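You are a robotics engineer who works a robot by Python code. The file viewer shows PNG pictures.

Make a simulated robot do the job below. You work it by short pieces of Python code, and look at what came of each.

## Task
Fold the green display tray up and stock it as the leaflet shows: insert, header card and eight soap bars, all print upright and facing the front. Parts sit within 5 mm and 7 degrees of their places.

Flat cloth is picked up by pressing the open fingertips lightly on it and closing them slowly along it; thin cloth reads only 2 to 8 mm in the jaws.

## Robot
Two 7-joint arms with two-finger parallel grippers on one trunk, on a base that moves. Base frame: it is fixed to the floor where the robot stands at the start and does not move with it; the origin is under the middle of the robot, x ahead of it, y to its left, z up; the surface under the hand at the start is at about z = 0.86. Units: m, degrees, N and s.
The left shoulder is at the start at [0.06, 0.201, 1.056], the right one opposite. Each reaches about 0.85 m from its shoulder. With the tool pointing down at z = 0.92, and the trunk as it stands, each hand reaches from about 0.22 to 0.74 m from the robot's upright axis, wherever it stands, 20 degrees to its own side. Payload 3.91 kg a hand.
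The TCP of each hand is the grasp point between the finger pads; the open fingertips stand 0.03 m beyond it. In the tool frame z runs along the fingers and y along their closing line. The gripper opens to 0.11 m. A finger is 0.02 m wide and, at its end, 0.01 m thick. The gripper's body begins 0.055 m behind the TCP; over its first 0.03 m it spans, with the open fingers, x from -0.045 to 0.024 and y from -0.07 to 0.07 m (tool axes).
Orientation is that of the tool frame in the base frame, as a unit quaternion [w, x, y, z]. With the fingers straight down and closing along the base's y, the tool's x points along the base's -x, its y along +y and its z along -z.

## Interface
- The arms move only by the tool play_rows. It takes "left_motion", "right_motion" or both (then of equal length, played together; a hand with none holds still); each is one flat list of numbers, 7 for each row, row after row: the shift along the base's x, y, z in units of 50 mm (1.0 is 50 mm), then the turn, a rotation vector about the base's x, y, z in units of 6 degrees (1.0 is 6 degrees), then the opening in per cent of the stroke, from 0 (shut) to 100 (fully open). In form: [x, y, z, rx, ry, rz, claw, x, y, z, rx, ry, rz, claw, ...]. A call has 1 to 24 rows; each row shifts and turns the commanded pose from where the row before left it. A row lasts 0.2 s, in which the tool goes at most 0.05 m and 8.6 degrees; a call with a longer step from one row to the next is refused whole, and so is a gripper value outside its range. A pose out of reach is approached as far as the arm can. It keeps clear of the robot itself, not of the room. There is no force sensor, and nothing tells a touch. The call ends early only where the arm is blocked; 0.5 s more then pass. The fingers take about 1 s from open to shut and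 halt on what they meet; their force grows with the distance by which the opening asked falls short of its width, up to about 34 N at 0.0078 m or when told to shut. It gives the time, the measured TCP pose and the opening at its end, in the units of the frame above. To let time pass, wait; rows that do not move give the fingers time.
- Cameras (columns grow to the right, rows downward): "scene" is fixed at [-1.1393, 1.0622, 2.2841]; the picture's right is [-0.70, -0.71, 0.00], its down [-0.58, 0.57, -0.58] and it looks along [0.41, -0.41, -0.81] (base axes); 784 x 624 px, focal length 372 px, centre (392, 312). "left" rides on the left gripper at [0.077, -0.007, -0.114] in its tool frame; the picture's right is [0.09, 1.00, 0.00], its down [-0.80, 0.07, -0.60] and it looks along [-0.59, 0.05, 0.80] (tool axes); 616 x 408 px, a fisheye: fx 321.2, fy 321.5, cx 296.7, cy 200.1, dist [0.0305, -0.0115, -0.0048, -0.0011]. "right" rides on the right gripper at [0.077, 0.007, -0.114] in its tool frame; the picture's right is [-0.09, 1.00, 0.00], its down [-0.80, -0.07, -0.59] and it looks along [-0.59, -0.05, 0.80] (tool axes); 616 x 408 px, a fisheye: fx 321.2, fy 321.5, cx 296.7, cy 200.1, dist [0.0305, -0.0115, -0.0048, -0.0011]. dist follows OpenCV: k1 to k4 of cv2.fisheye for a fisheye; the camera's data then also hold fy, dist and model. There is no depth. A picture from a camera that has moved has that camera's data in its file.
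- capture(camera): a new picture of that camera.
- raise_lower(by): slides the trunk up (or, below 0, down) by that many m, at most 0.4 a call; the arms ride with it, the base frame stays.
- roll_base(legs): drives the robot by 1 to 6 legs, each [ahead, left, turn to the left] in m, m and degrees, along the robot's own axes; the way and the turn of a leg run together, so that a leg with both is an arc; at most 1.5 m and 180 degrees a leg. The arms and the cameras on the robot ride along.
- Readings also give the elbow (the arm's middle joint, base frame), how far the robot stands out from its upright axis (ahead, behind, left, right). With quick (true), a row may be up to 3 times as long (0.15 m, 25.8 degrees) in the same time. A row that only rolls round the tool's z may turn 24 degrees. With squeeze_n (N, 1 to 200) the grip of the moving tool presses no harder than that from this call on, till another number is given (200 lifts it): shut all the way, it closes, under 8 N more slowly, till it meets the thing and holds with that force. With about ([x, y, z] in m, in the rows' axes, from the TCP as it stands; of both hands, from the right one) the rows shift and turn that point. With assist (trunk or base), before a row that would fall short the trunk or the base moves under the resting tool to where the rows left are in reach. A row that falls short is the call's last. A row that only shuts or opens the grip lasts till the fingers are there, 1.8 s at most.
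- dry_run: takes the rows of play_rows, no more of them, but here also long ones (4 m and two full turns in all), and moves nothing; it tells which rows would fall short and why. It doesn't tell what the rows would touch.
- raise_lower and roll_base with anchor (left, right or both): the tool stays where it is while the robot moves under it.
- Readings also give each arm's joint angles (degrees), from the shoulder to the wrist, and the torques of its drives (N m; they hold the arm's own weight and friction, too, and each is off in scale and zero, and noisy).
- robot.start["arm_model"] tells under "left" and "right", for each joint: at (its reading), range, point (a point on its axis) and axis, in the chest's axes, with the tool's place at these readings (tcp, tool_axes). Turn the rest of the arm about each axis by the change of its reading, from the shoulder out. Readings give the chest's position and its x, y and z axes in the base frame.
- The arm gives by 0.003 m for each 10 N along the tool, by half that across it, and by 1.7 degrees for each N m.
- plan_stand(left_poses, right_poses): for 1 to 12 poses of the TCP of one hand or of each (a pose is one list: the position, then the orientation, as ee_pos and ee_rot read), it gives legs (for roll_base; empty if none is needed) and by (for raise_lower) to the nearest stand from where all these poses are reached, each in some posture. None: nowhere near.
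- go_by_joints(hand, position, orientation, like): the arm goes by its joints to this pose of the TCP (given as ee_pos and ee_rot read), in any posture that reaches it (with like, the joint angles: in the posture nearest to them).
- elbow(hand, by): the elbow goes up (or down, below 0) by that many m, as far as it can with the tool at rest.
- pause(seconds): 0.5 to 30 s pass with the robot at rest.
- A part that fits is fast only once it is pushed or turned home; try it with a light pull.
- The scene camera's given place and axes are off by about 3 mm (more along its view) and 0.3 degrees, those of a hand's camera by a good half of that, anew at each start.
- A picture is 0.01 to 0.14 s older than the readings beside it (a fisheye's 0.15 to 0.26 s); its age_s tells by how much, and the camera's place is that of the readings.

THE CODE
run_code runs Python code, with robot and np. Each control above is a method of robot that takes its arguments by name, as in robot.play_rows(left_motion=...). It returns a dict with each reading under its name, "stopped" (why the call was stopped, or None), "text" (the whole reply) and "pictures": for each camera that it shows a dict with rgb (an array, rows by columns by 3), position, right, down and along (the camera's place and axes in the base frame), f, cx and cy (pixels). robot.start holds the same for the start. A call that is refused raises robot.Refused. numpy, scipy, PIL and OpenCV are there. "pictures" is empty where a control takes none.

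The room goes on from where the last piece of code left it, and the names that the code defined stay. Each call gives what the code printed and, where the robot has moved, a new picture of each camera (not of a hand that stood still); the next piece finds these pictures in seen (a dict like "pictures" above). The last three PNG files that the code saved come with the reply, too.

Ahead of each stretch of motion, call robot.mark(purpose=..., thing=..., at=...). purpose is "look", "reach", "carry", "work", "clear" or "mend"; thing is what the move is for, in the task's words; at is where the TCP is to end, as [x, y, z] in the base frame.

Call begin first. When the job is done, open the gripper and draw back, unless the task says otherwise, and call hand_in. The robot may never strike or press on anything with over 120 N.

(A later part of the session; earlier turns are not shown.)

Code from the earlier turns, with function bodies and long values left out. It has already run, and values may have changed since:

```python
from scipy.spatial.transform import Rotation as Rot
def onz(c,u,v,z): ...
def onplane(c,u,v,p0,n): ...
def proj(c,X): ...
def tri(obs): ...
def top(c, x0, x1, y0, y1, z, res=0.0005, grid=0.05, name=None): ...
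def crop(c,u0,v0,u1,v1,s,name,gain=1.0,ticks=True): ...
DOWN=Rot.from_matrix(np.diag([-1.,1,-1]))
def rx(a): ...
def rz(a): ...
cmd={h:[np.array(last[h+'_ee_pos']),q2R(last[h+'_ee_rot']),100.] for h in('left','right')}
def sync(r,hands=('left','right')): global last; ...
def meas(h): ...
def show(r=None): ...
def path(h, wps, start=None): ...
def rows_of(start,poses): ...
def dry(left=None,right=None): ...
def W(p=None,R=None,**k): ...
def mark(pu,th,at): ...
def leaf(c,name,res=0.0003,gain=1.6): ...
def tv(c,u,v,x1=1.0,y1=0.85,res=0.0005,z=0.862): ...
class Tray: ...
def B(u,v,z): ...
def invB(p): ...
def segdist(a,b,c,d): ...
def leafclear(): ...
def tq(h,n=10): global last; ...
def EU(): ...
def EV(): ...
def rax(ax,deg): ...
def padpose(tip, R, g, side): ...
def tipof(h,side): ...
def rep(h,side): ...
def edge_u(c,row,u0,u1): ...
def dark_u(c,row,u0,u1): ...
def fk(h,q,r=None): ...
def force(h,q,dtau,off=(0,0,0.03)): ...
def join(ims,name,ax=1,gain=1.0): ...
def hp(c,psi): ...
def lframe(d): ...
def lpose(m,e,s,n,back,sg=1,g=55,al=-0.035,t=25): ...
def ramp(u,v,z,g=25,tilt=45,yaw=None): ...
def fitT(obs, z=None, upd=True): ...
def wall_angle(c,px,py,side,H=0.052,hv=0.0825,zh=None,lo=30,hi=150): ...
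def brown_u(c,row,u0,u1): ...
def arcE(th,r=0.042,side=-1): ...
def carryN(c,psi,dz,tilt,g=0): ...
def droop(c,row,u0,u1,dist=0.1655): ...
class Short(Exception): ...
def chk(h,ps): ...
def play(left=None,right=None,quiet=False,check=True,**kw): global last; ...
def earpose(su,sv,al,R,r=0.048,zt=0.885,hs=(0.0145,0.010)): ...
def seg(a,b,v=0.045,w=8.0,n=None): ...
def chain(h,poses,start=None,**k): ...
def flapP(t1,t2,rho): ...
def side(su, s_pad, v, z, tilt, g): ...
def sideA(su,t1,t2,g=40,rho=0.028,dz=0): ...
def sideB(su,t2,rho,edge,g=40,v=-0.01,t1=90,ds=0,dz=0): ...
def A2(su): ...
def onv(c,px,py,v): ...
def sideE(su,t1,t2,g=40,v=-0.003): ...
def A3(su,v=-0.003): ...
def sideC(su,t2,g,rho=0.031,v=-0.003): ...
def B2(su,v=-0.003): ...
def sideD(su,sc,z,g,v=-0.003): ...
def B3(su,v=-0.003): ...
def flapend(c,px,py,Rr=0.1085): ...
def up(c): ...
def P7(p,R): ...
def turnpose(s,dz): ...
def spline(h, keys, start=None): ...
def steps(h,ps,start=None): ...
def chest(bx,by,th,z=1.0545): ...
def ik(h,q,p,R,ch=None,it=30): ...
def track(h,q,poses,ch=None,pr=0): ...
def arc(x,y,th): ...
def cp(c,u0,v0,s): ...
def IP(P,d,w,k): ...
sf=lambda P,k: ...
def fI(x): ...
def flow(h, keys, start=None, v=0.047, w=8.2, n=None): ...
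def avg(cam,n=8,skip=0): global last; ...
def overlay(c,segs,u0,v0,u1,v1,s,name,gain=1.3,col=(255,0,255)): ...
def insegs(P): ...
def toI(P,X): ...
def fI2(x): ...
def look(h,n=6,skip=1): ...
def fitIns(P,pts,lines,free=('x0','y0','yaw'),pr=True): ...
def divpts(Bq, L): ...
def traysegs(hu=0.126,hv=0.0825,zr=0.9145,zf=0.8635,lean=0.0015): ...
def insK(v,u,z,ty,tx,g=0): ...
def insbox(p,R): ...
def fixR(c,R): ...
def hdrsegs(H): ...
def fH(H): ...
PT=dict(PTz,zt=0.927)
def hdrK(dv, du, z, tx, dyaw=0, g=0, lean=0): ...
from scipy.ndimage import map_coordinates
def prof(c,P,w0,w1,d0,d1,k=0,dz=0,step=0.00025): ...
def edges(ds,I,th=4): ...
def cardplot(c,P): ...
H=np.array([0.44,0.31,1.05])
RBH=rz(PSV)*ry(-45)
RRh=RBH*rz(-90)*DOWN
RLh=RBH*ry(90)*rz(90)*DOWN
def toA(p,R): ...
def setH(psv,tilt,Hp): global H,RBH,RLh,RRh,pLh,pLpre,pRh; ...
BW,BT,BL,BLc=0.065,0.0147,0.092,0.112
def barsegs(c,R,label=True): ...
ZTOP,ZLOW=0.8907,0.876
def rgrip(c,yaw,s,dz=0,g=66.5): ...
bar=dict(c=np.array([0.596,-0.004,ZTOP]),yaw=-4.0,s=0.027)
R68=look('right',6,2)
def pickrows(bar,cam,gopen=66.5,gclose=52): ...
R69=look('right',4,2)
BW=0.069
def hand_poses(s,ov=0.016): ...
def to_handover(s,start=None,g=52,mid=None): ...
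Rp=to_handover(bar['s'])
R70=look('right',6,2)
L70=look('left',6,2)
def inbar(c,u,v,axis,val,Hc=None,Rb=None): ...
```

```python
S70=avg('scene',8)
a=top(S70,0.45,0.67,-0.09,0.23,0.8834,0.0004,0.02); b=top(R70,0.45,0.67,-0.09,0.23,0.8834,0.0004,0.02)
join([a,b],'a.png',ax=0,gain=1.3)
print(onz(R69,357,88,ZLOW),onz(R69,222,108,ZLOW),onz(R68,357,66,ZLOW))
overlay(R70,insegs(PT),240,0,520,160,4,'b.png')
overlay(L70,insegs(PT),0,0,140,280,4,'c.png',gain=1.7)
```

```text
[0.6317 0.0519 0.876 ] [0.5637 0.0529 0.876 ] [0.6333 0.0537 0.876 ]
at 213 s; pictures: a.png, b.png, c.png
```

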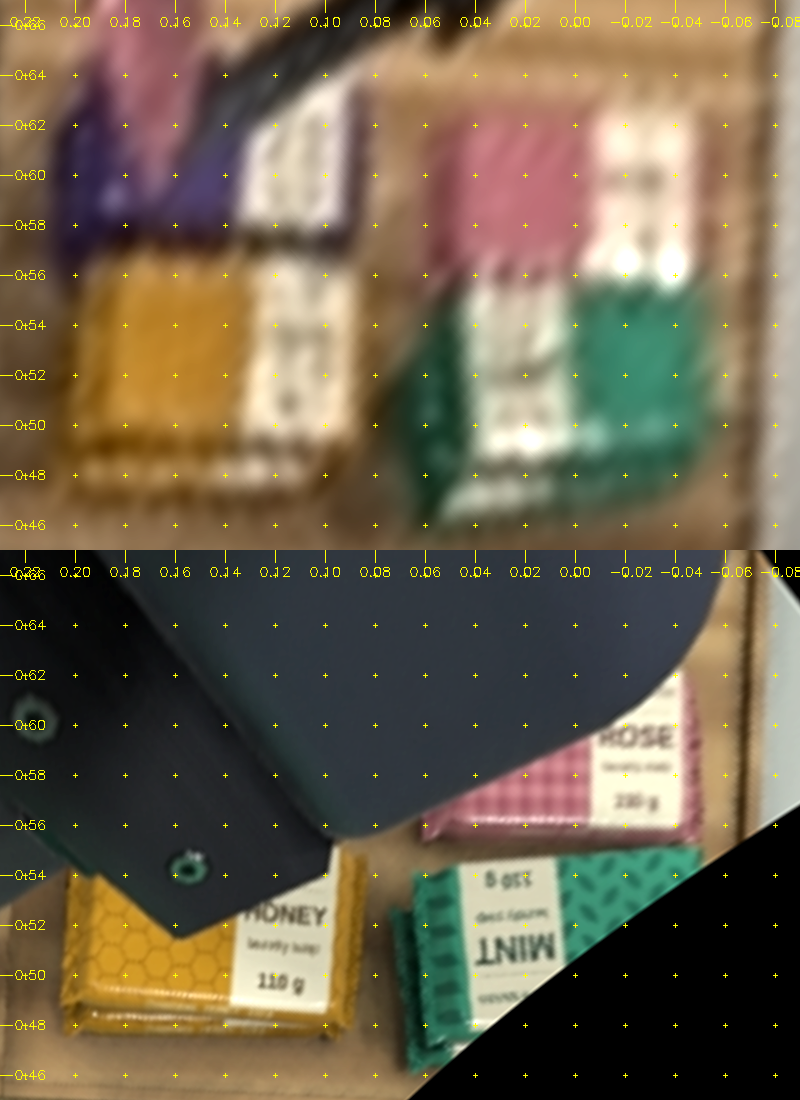

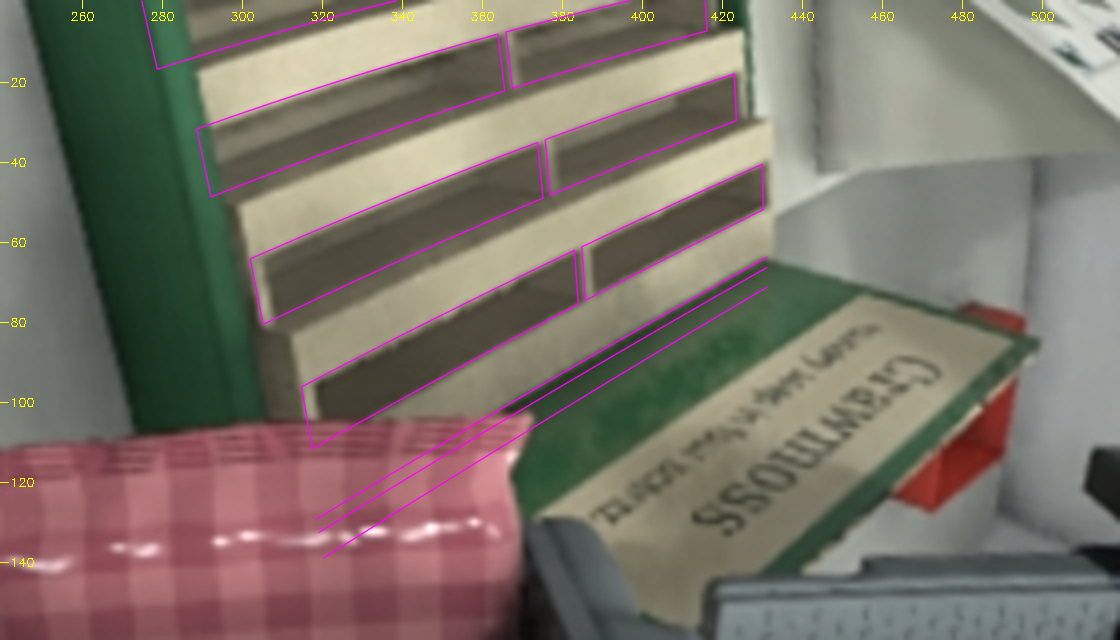

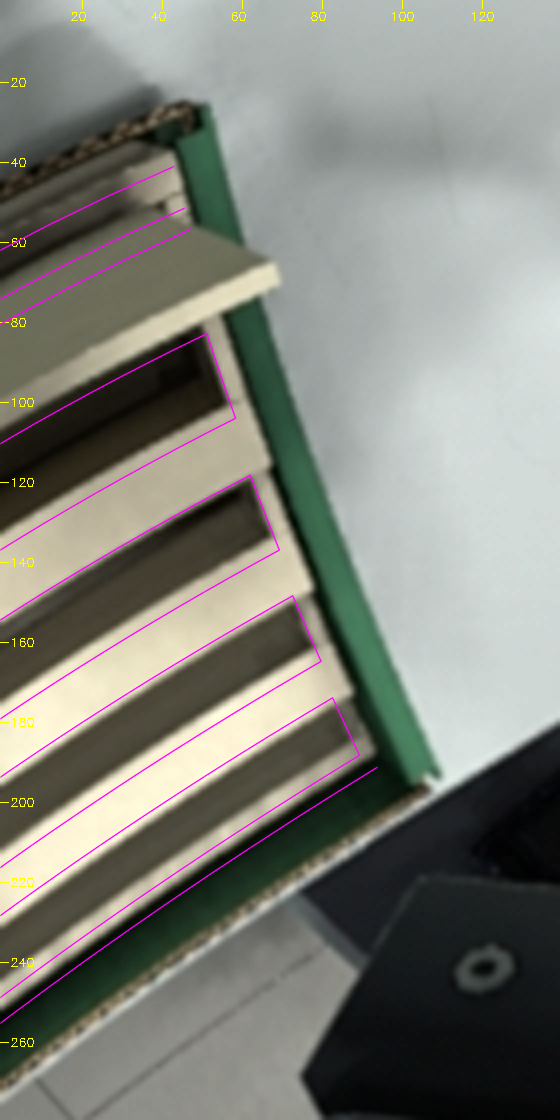

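```python
for n,(u,v),x in [('tip',(286,165),0.045),('step',(333,170),0.05),('bracket low',(399,180),0.052),('fork low',(410,215),0.055),('fork low2',(424,165),0.055)]:
    print(n,inbar(L70,u,v,0,x)-[0,0.0247,0.0237+0.001])
pl=H+RBH.apply([0.0475,-0.0045,0.003])
Lp=[[pl+RBH.apply([0.03,0,0]),RLh,36],[pl+RBH.apply([0.01,0,0]),RLh,30],[pl,RLh,26],[pl,RLh,5]]
mark('reach','rose soap bar',pl)
play(left=Lp)
L71=look('left',4,2);R71=look('right',4,2)
join([crop(L71,200,0,420,250,2.7,'t.png',gain=1.6),crop(R71,200,0,420,250,2.7,'t.png',gain=1.3)],'a.png')
```

```text
tip [ 0.045   0.0022 -0.0309]
step [ 0.05    0.0001 -0.0025]
bracket low [0.052  0.0018 0.04  ]
fork low [0.055  0.0265 0.0544]
fork low2 [ 0.055  -0.0124  0.0518]
t 215.6 stopped None
left [0.4699 0.314  1.0934] err mm [-0.5  0.8  0.6] deg [ 0.3 -0.1  0.1] w 0.0153 
   q [21.0, 72.7, 74.1, 70.7, 143.0, -74.1, 22.0] elbow [0.2445, 0.6531, 1.1934] tq [-6.55, -15.84, 6.55, -1.35, 1.03, 0.69, 0.02]
right [0.4294 0.2682 1.0776] err mm [-1.4 -1.5 -0.6] deg [ 0.  -0.  -0.3] w 0.0684 
   q [26.9, 33.7, 44.5, 107.6, -14.4, 31.3, 38.0] elbow [0.2315, -0.0797, 1.3725] tq [-4.69, -13.14, 5.02, -3.87, 0.44, -0.34, 0.0]
left cam-derived tcp - cmd mm [0.1 2.9 1.3] reading - cmd [-0.5  0.8  0.6]
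right cam-derived tcp - cmd mm [-3.1  0.6 -0.4] reading - cmd [-1.4 -1.5 -0.6]
at 216 s; pictures: scene, left, t.png, a.png
```

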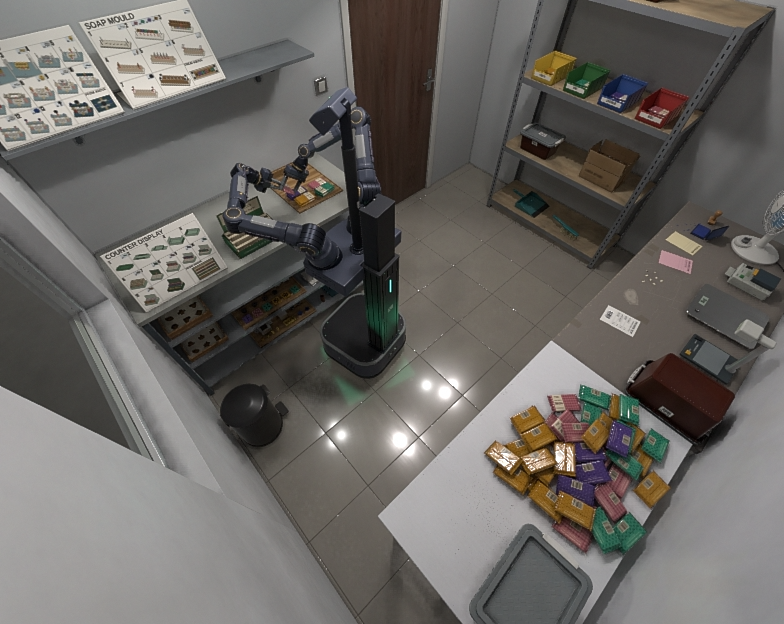

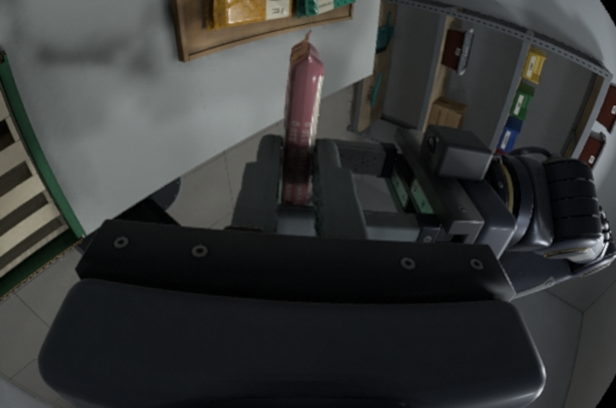

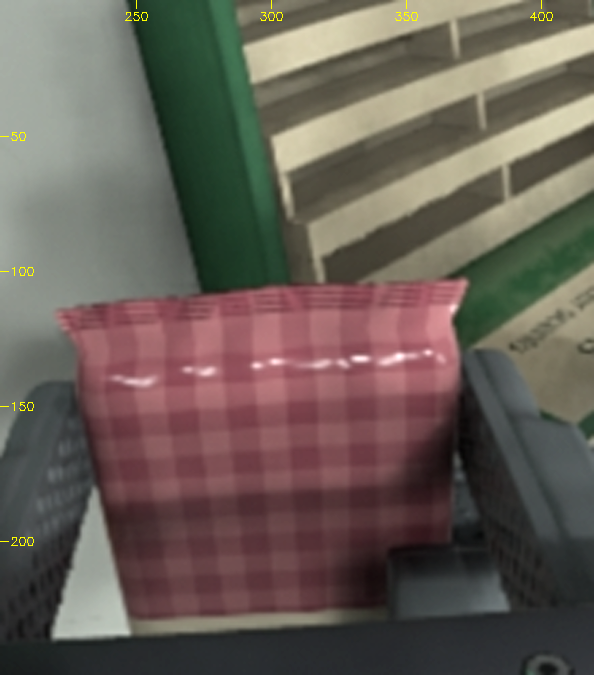

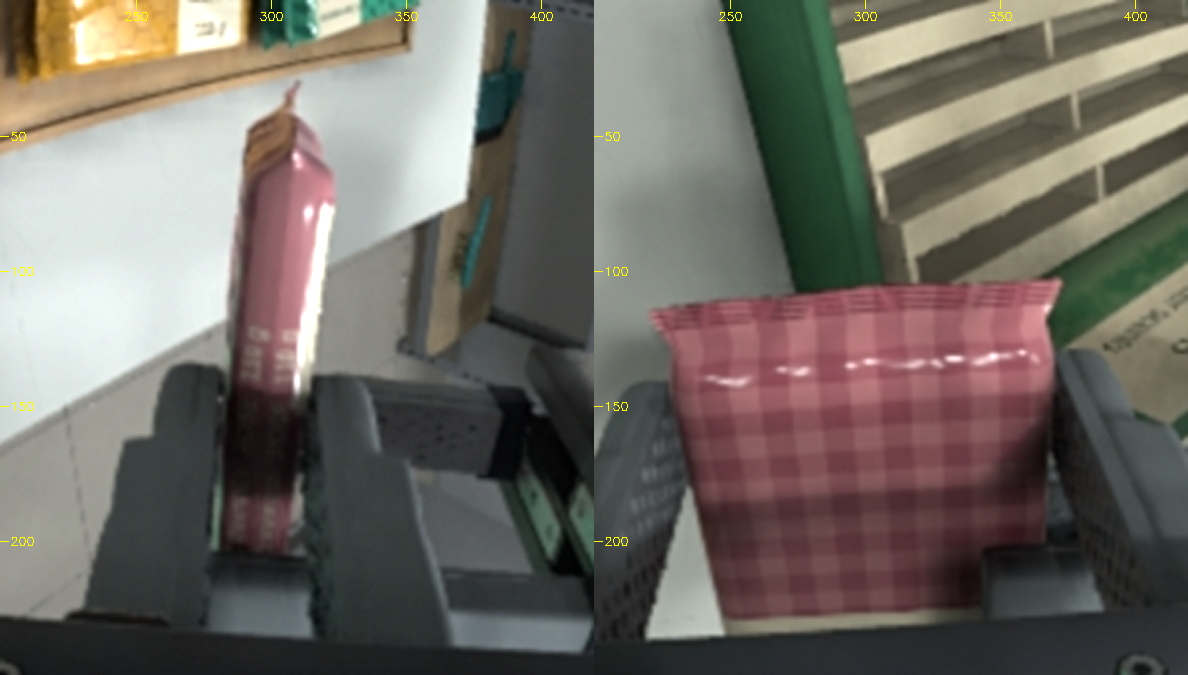

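```python
print('left tip in bar frame',inbar(R71,343.5,215,2,0.018),inbar(R71,343.5,203,2,0.018))
PL=dict(PT); PL['x0']+=0.0015
def slotc(k,side,P=None):
    P=P or PL; return IP(P,P['s1']+P['sw']/2+k*P['pit'],-side*(P['dv']+P['Ls'])/2,k)   # side +1 = left
def lplace(k,side,z,dv=0,du=0,g=5,tx=0,dyaw=0,off=(0.002,0.083)):
    # z: bar's lower edge above the slot's mouth
    Rt=rz(PL['yaw']-180+dyaw)*rx(tx)
    return [slotc(k,side)+rz(PL['yaw']-180).apply([dv,du,z])+Rt.apply([0,-off[0],off[1]]),Rt*rz(90)*DOWN,g]
def part(k,side,nxt,gR=68.5,hz=0.008,via=None,**kw):
    p,R,g=cmd['right']; n_=RBH.apply([0,0,1])
    Rp=[[p,R,gR+3],[p+n_*0.012,R,gR+3],[p+n_*0.04,R,gR+3]]
    if nxt is not None:
        hv=rgrip(nxt['c'],nxt['yaw'],nxt['s'],nxt.get('hz',0.028))
        Rp+=flow('right',(via or [])+[(hv[0]+[-0.012,0.012,0.05],Rot.from_rotvec((R*hv[1].inv()).as_rotvec()*0.1)*hv[1],gR),(hv[0],hv[1],gR,0.028)],start=Rp[-1])
    hl=lplace(k,side,hz,**kw); p,R,g=cmd['left']
    Rm=lambda f:Rot.from_rotvec((hl[1]*R.inv()).as_rotvec()*f)*R
    Lp=[list(cmd['left'])]*3+flow('left',[(np.array([(p[0]+hl[0][0])/2-0.03,(p[1]+hl[0][1])/2,1.115]),Rm(0.6),g),(hl[0]+[-0.015,-0.008,0.04],hl[1],g),(hl[0],hl[1],g,0.022)])
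    return Lp+[Lp[-1]],Rp+[Rp[-1]]
bar2=dict(c=np.array([0.5965,-0.002,ZLOW]),yaw=-0.7,s=0.027,hz=0.036)
Lp,Rp=part(0,1,bar2); print(len(Lp),len(Rp),steps('left',Lp),steps('right',Rp))
print(np.round([p[0] for p in Lp],3))
mark('carry','rose soap bar',lplace(0,1,-0.02)[0])
play(left=Lp,right=Rp)
L72=look('left',8,2);R72=look('right',6,2)
overlay(L72,insegs(PL),170,0,420,250,4.5,'a.png',gain=1.7)
overlay(R72,barsegs(bar2['c'],rz(bar2['yaw'])),130,0,470,250,3.5,'b.png',gain=1.3)
```

```text
left tip in bar frame [0.0189 0.0075 0.018 ] [0.0189 0.0148 0.018 ]
18 16 (np.float64(0.0353), np.float64(7.89)) (np.float64(0.0352), np.float64(7.93))
[[0.47  0.313 1.093]
 [0.47  0.313 1.093]
 [0.47  0.313 1.093]
 [0.465 0.329 1.101]
 [0.461 0.345 1.107]
 [0.459 0.364 1.111]
 [0.457 0.383 1.113]
 [0.456 0.404 1.114]
 [0.456 0.425 1.115]
 [0.456 0.448 1.115]
 [0.457 0.474 1.113]
 [0.461 0.506 1.105]
 [0.468 0.538 1.093]
 [0.477 0.565 1.076]
 [0.487 0.582 1.057]
 [0.494 0.587 1.038]
 [0.501 0.59  1.018]
 [0.501 0.59  1.018]]
t 220.0 stopped None
left [0.501  0.591  1.0157] err mm [-0.1  1.1 -2.3] deg [0.  0.  0.1] w 0.0153 
   q [29.3, 65.0, 65.3, 64.9, 105.6, -89.9, -73.4] elbow [0.2003, 0.6925, 1.221] tq [-5.63, -18.19, 5.77, -2.01, 0.15, 0.06, 0.0]
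right [0.5954 0.0231 0.9322] err mm [-1.4 -1.9 -2.5] deg [-0.2  0.2  0.1] w 0.076 
   q [15.4, 55.7, 4.7, 62.0, -27.3, 60.5, 100.7] elbow [0.3233, -0.0244, 1.2914] tq [-5.88, -19.67, 2.22, -4.83, 0.03, 0.06, 0.0]
left cam-derived tcp - cmd mm [-0.5  3.5  0.4] reading - cmd [-0.1  1.1 -2.3]
right cam-derived tcp - cmd mm [-2.  -0.3 -2. ] reading - cmd [-1.4 -1.9 -2.5]
at 220 s; pictures: scene, right, left, a.png, b.png
```

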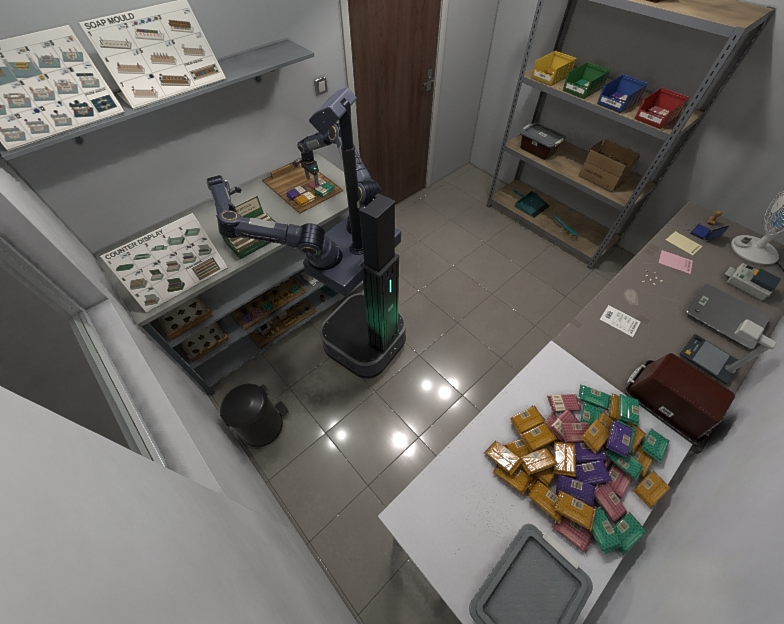

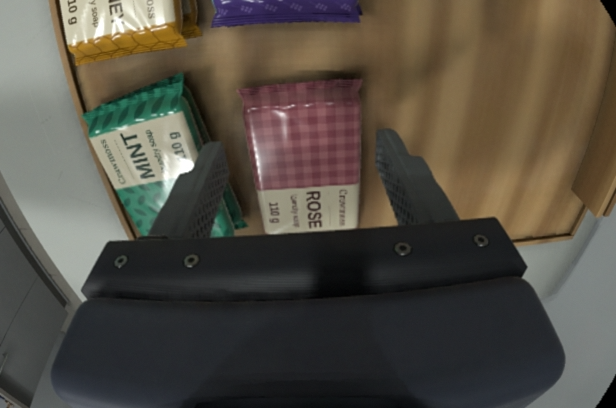

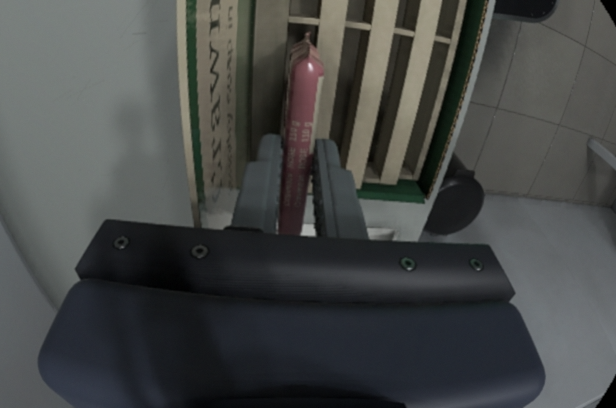

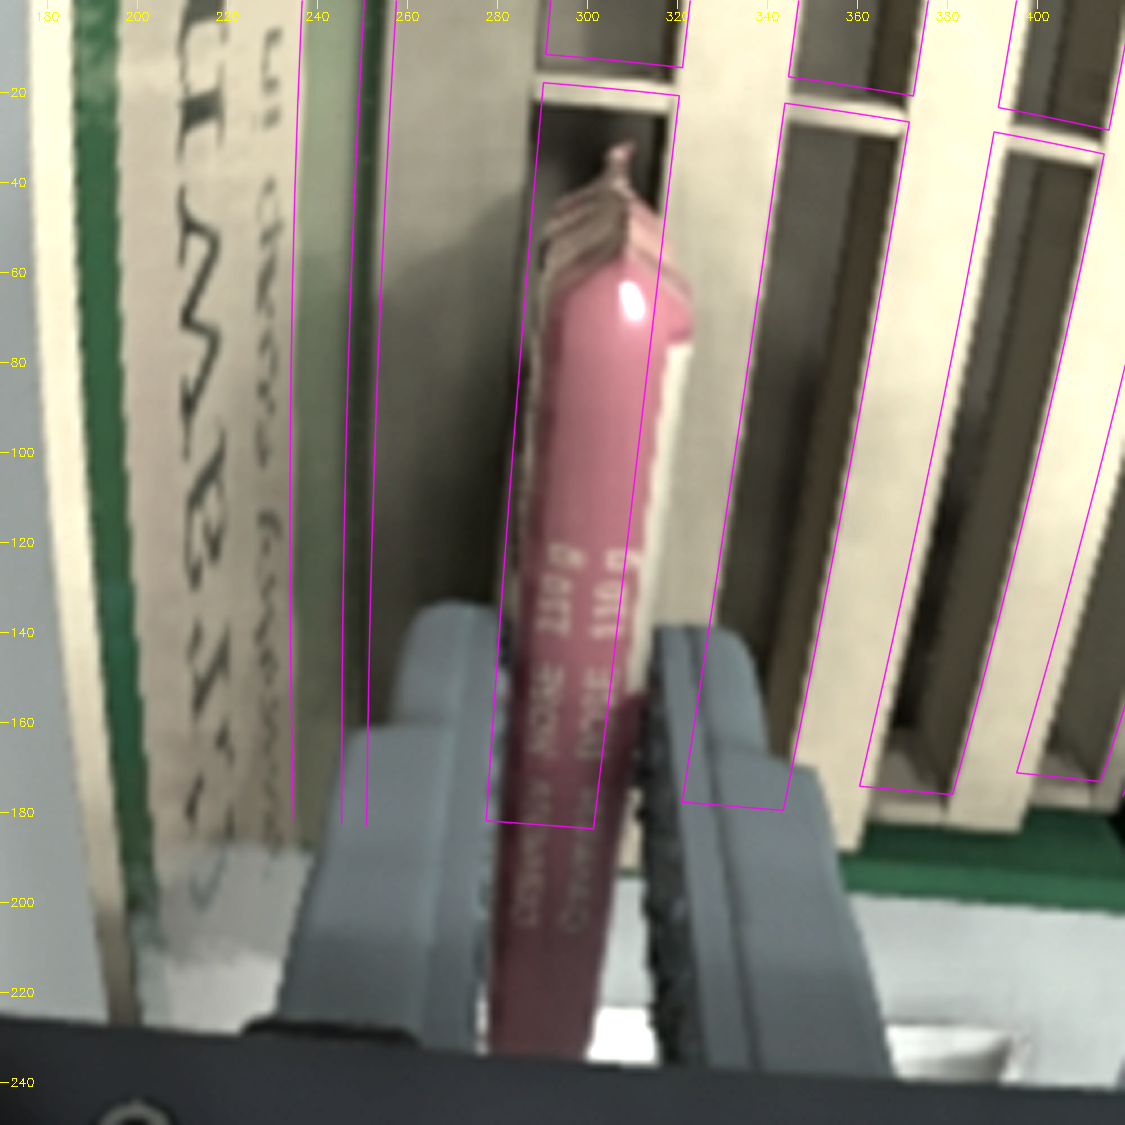

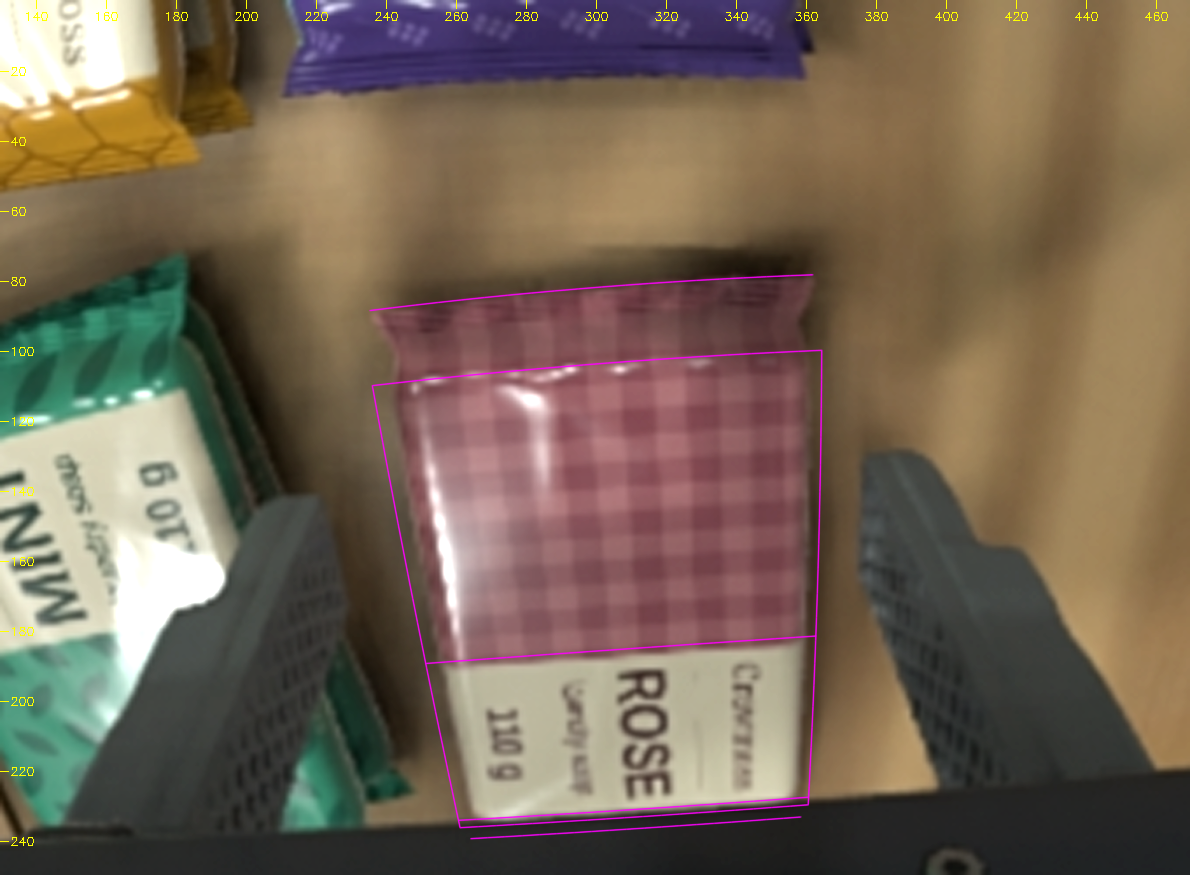

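```python
crop(L72,270,0,460,70,6,'a.png',gain=1.4)
crop(L72,300,150,450,210,7,'b.png',gain=1.4)
for w0,w1 in((-0.02,-0.006),(-0.06,-0.04),(-0.10,-0.08)):
    print(w0,'k0',edges(*prof(L72,PL,w0,w1,0.02,0.075),10)); print('   k1',edges(*prof(L72,PL,w0,w1,0.075,0.108,k=1),10),'k2',edges(*prof(L72,PL,w0,w1,0.11,0.142,k=2),10))
print({k:round(float(v),4) for k,v in PL.items()})
```

```text
-0.02 k0 [(31.73, -33), (43.01, 15), (45.71, -10), (48.58, -16), (50.73, 62), (66.48, -54)]
   k1 [(78.73, -14), (85.23, 64), (100.8, -57), (105.73, -12)] k2 [(119.5, 59), (135.22, -55)]
-0.06 k0 [(34.69, 26), (36.34, -14), (39.01, 12), (54.01, 28), (56.75, -20), (66.51, -43)]
   k1 [(85.25, 49), (100.98, -54)] k2 [(119.51, 52), (135.25, -52)]
-0.1 k0 [(33.54, -10), (38.75, 15), (54.09, 12), (56.98, -23), (59.98, 10)]
   k1 [(76.5, -10), (85.27, 42), (101.01, -52)] k2 [(119.53, 39), (135.24, -39)]
{'x0': 0.5407, 'y0': 0.5282, 'yaw': 177.4317, 'zt': 0.927, 'st': 0.0108, 'L': 0.1246, 'Ls': 0.1217, 'hb': 0.0084, 'hf': 0.0127, 's1': 0.0331, 'sw': 0.0183, 'pit': 0.0343, 'e1': 0.0673, 'D': 0.1602, 'dv': 0.002}
at 220 s; pictures: a.png, b.png
```

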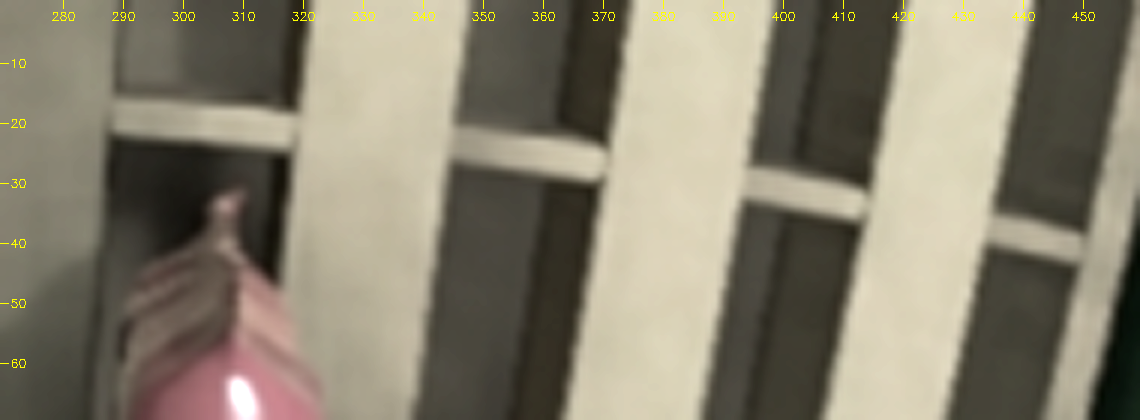

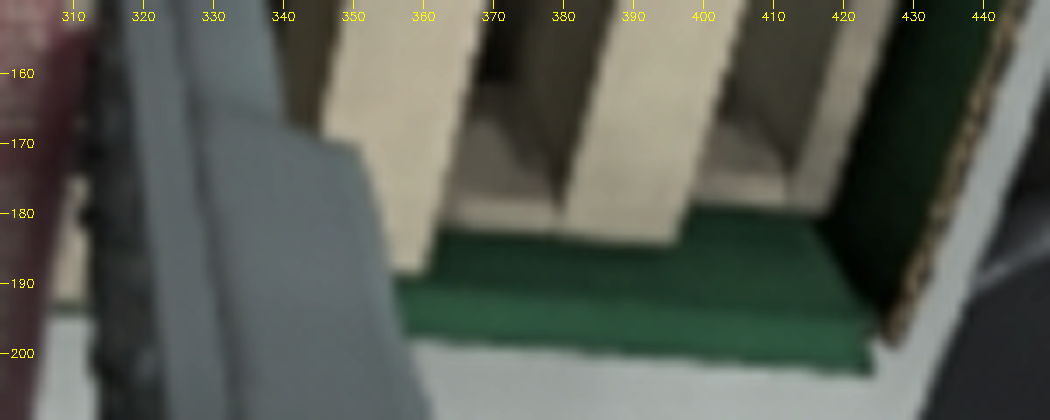

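```python
PL.update(x0=0.5417,y0=0.5307,s1=0.0329,sw=0.0188,pit=0.03445,e1=0.0675)
def profw(c,P,d0,d1,w0,w1,k,step=0.00025):
    ws=np.arange(w0,w1,step); ds=np.linspace(d0,d1,12); out=[]
    for w in ws:
        uv=proj(c,np.array([IP(P,d,w,k) for d in ds]))
        out.append([map_coordinates(c['rgb'][...,j].astype(float),[uv[:,1],uv[:,0]],order=1).mean() for j in range(3)])
    return ws,np.array(out)
def near(E,x,sg,tol=4):
    c=[(abs(g),e) for e,g in E if g*sg>0 and abs(e-x)<tol]
    return max(c)[1]-x if c else np.nan
def slotmeas(c,k,side):
    P=PL; we=-P['dv'] if side>0 else P['Ls']; f=sf(P,k)*1000
    dx=[near(edges(*prof(c,P,we-0.011,we-0.003,f/1000-0.008,f/1000+0.008,k),8),f,1)]
    if k<3:
        e=(P['e1']+k*P['pit'])*1000
        dx+=[near(edges(*prof(c,P,we-a,we-b,e/1000-0.008,e/1000+0.008,k),8),e,-1) for a,b in((0.02,0.004),(0.07,0.05))]
    dw=[near(edges(*profw(c,P,P['s1']+j*P['pit']+0.009,P['s1']+j*P['pit']+0.016,we-0.008,we+0.008,j),8),we*1000,1) for j in range(k,min(k+2,4))]
    print('slot edge offsets mm: d',np.round(dx,2),'w',np.round(dw,2))
    return np.nanmean(dx)/1000,np.nanmean(dw)/1000
def intool(c,u,v,z):
    R=c['R'];p=c['tcp']; return R.inv().apply(onplane(c,u,v,p+R.apply([0,0,z]),R.apply([0,0,1]))-p)
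print('crimp low corner',intool(L72,308,31,0.0834),'bar top edge sides',intool(L72,290,100,0.019),intool(L72,319,100,0.019))
dd,dw=slotmeas(L72,0,1)
def placecorr(c,k,side,off,dd,dw):
    # where must the commanded TCP go (x,y) so that the bar's middle is over the slot's middle
    tgt=slotc(k,side)+rz(PL['yaw']).apply([dd,dw,0])
    barc=c['tcp']+c['R'].apply([off,0,0.0834]); e=tgt-barc; e[2]=0
    print('bar lower edge above mouth',round(barc[2]-tgt[2],4),'correction mm',np.round(e*1000,1)); return e
off=intool(L72,308,31,0.0834)[0]-0.056; print('off',off)
e=placecorr(L72,0,1,off,dd,dw)
```

```text
crimp low corner [0.0549 0.0015 0.0834] bar top edge sides [ 0.0319 -0.006   0.019 ] [0.033  0.0064 0.019 ]
slot edge offsets mm: d [-0.05 -0.05 -0.02] w [-0.06 -0.01]
off -0.0010721474015742902
bar lower edge above mouth 0.008 correction mm [ 1.6 -0.1  0. ]
at 220 s; pictures: none, as the robot has not moved
```

```python
c=L72; f=lambda x,y,z:c['tcp']+c['R'].apply([x,y,z])
sg=[]
for z in(0.019,0.079):
    q=[f(0.045,0.0079,z),f(0.045,-0.0079,z),f(-0.03,-0.0079,z),f(-0.03,0.0079,z)]; sg+=[(q[i],q[(i+1)%4]) for i in range(4)]
sg+=[(f(0.055,0,0.014),f(0.055,0,0.0834))]
a=overlay(L72,sg,275,20,335,140,9,'t.png',gain=1.8,col=(0,255,255)); b=crop(L72,275,20,335,140,9,'t.png',gain=1.8)
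join([a,b],'a.png')
```

```text
at 220 s; pictures: t.png, a.png
```

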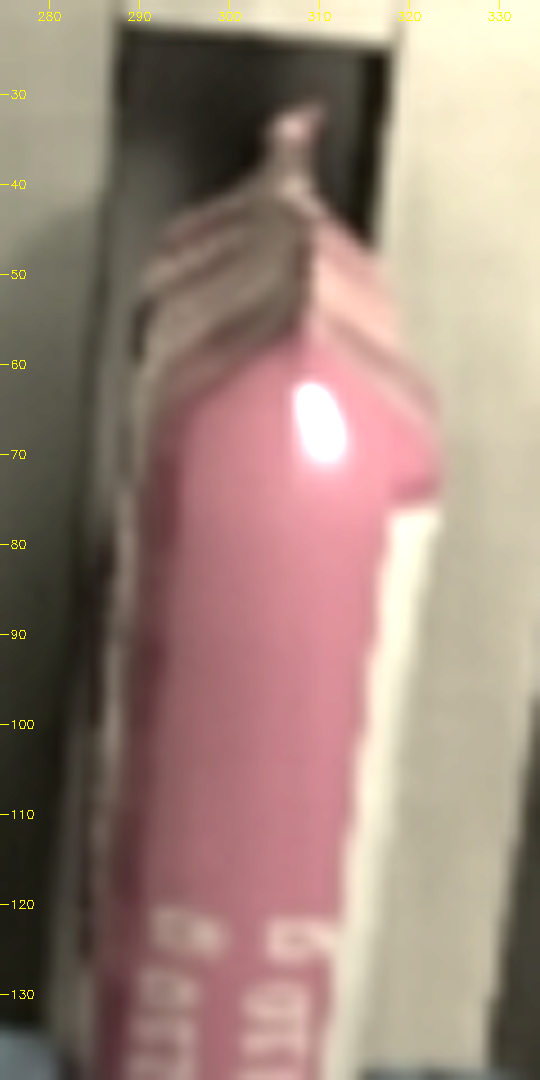

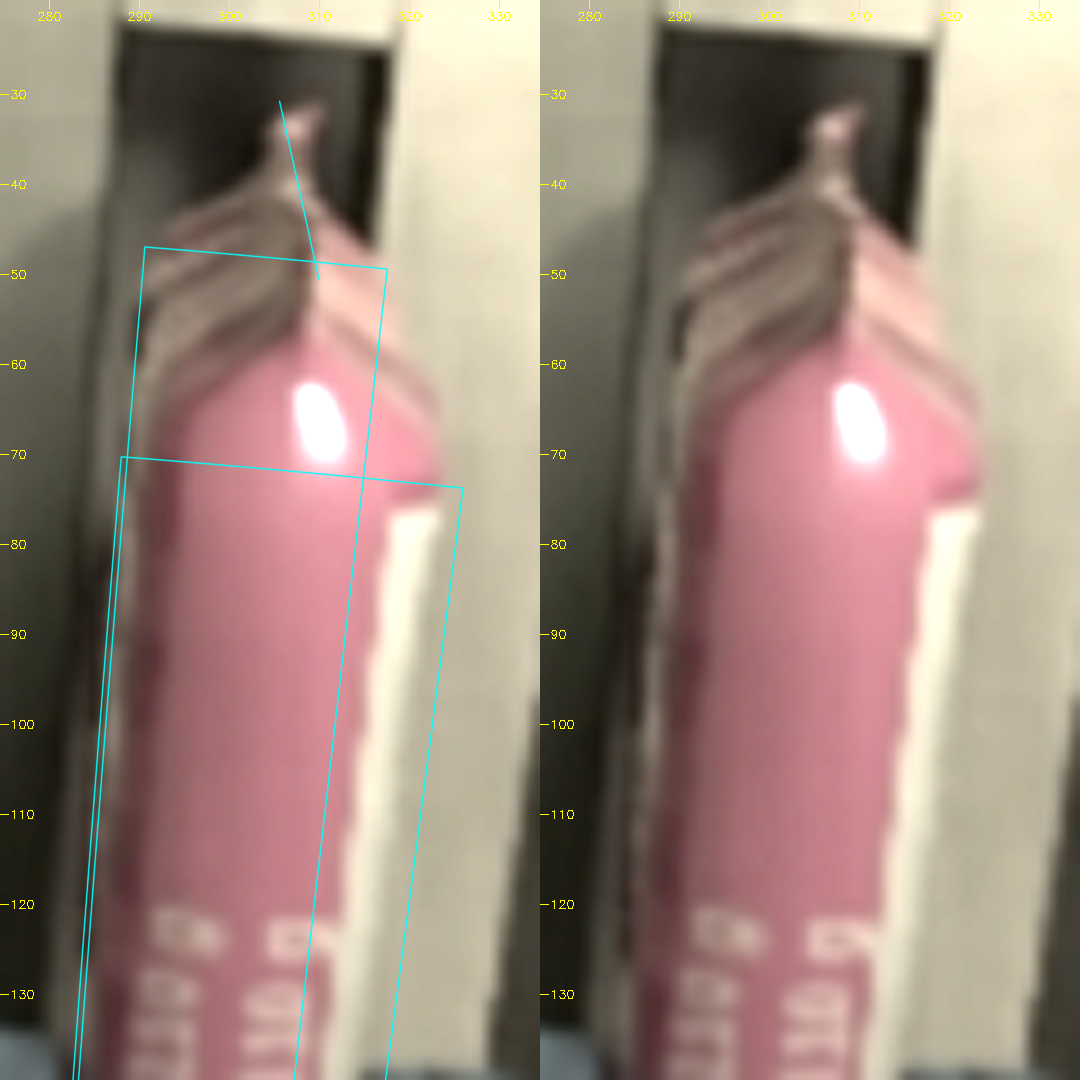

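```python
def lower(e,depth,hz=0.008):
    p,R,g=cmd['left']; p=p+e
    zs=[-0.003,-hz-0.001,-hz-0.008]+([-hz-0.018] if depth>0.024 else [])+[-hz-depth]
    return [[p+[0,0,z],R,g] for z in zs]
Lp=lower(e,0.017)
bar2['c']=np.array([0.5965,-0.0028,ZLOW])
Rp=pickrows(bar2,R72,gopen=68.5); Rp=[Rp[0]]+Rp
mark('carry','rose soap bar',Lp[-1][0])
play(left=Lp,right=Rp)
L73=look('left',4,2);R73=look('right',4,2)
join([crop(L73,170,0,420,250,2.4,'t.png',gain=1.6),overlay(R73,barsegs(bar2['c'],rz(bar2['yaw'])),170,0,420,250,2.4,'t.png',gain=1.3)],'a.png')
```

```text
t 222.5 stopped None
left [0.5032 0.5908 0.9925] err mm [ 0.5  1.  -0.5] deg [0.  0.  0.1] w 0.0153 
   q [29.6, 67.0, 64.1, 65.2, 104.4, -87.7, -73.0] elbow [0.2061, 0.6933, 1.2111] tq [-5.77, -17.93, 5.53, -2.03, 0.1, 0.03, 0.0]
right [0.5971 0.0236 0.898 ] err mm [-1.8 -0.9 -0.7] deg [-0.2  0.2  0.1] w 0.068 
   q [16.0, 59.5, 3.8, 61.2, -27.4, 57.3, 100.7] elbow [0.3337, -0.0194, 1.275] tq [-5.66, -20.22, 2.3, -4.83, 0.13, 0.06, 0.01]
left cam-derived tcp - cmd mm [-0.5  0.9  0.6] reading - cmd [ 0.5  1.  -0.5]
right cam-derived tcp - cmd mm [-1.8 -0.1 -1.5] reading - cmd [-1.8 -0.9 -0.7]
at 223 s; pictures: scene, right, left, t.png, a.png
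```

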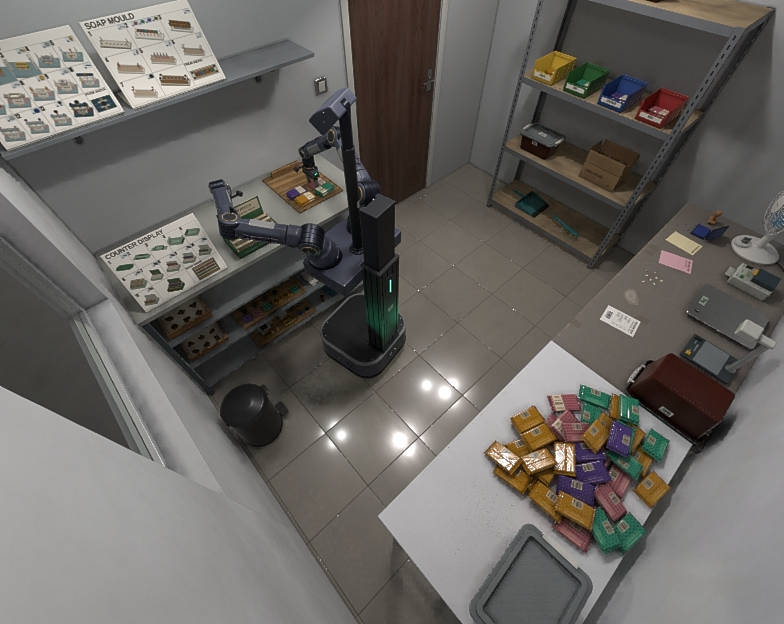

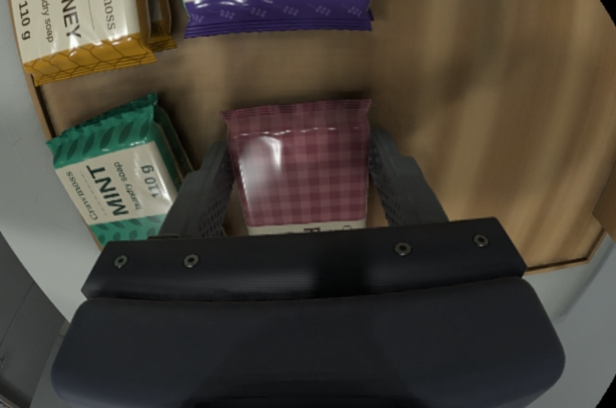

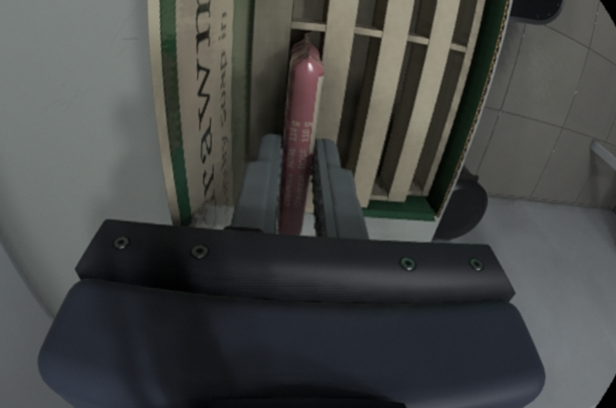

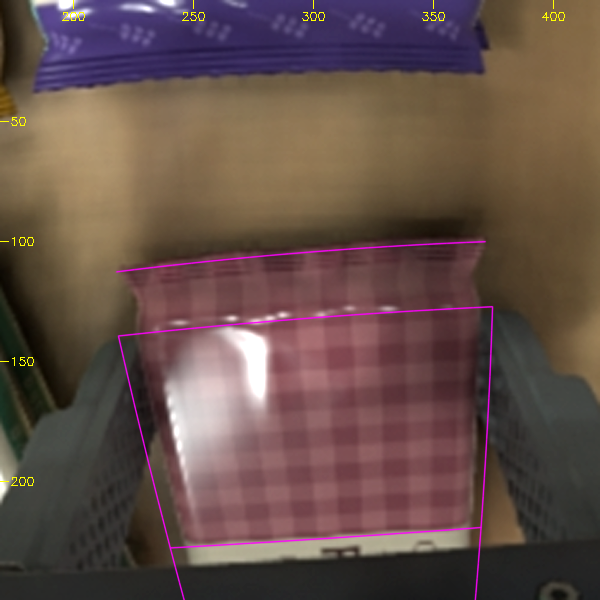

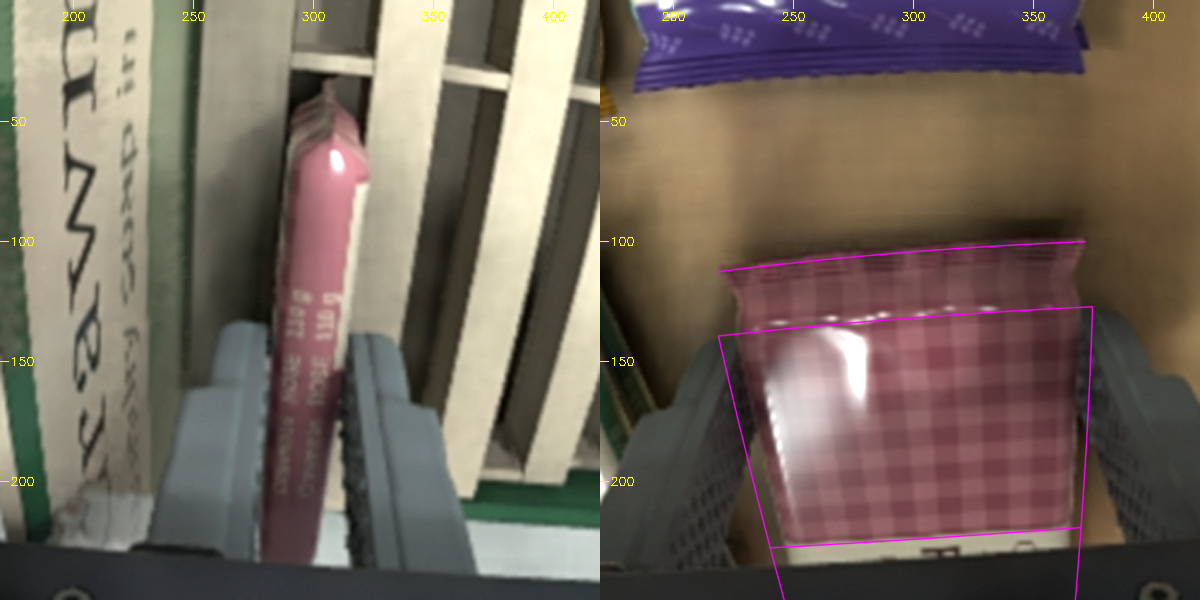

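```python
def meet(s,ly,lz,lx=0.0475,gopen=17,rise=0.04,mid=None,Rp=None):
    p,R,_=cmd['left']; pl=H+RBH.apply([lx,ly,lz]); pre=pl+RBH.apply([0.05,0,0])
    Lp=[[p,R,gopen]]*3+[[p+[0,0,0.012],R,gopen],[p+[-0.001,0,rise],R,gopen]]
    Rm=lambda f:Rot.from_rotvec((RLh*R.inv()).as_rotvec()*f)*R
    Lp+=flow('left',[(np.array([min(p[0]-0.012,0.475),p[1]-0.015,max(p[2]+rise+0.04,1.06)]),Rm(0.1),24),(np.array([0.462,(p[1]+pre[1])/2+0.01,1.13]),Rm(0.6),36),(pre,RLh,40)],start=Lp[-1])
    Rp=Rp or to_handover(s,mid=mid)
    Lp+=[Lp[-1]]*max(0,len(Rp)-len(Lp))
    Lp+=[[pl+RBH.apply([0.028,0,0]),RLh,36],[pl+RBH.apply([0.009,0,0]),RLh,30],[pl,RLh,26],[pl,RLh,5]]
    print(len(Lp),len(Rp),steps('left',Lp),steps('right',Rp))
    return Lp,Rp
Lp,Rp=meet(0.027,-0.0035,0.004)
mark('carry','rose soap bar',Rp[-1][0])
play(left=Lp,right=Rp)
L74=look('left',4,2);R74=look('right',4,2)
join([crop(L74,200,0,420,250,2.4,'t.png',gain=1.6),crop(R74,200,0,480,250,2.4,'t.png',gain=1.3)],'a.png')
```

```text
21 13 (np.float64(0.0437), np.float64(7.88)) (np.float64(0.0346), np.float64(8.05))
t 227.6 stopped None
left [0.4706 0.3125 1.0944] err mm [ 1.3 -0.2  0.8] deg [0.1 0.1 0.1] w 0.0153 
   q [20.7, 73.1, 74.5, 70.2, 142.7, -74.4, 22.4] elbow [0.2403, 0.6507, 1.1932] tq [-7.64, -17.04, 7.52, -0.53, 1.56, 0.62, 0.03]
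right [0.4292 0.2691 1.0795] err mm [-1.6 -0.6  1.3] deg [ 0.4  0.2 -0.3] w 0.068 
   q [29.9, 35.2, 48.7, 107.5, -18.8, 32.2, 41.5] elbow [0.2363, -0.0894, 1.3704] tq [-3.73, -12.74, 5.08, -3.39, 0.42, -0.6, -0.03]
left cam-derived tcp - cmd mm [-0.   1.3  1.6] reading - cmd [ 1.3 -0.2  0.8]
right cam-derived tcp - cmd mm [-2.2 -1.4  2.1] reading - cmd [-1.6 -0.6  1.3]
at 228 s; pictures: scene, right, left, t.png, a.png
```

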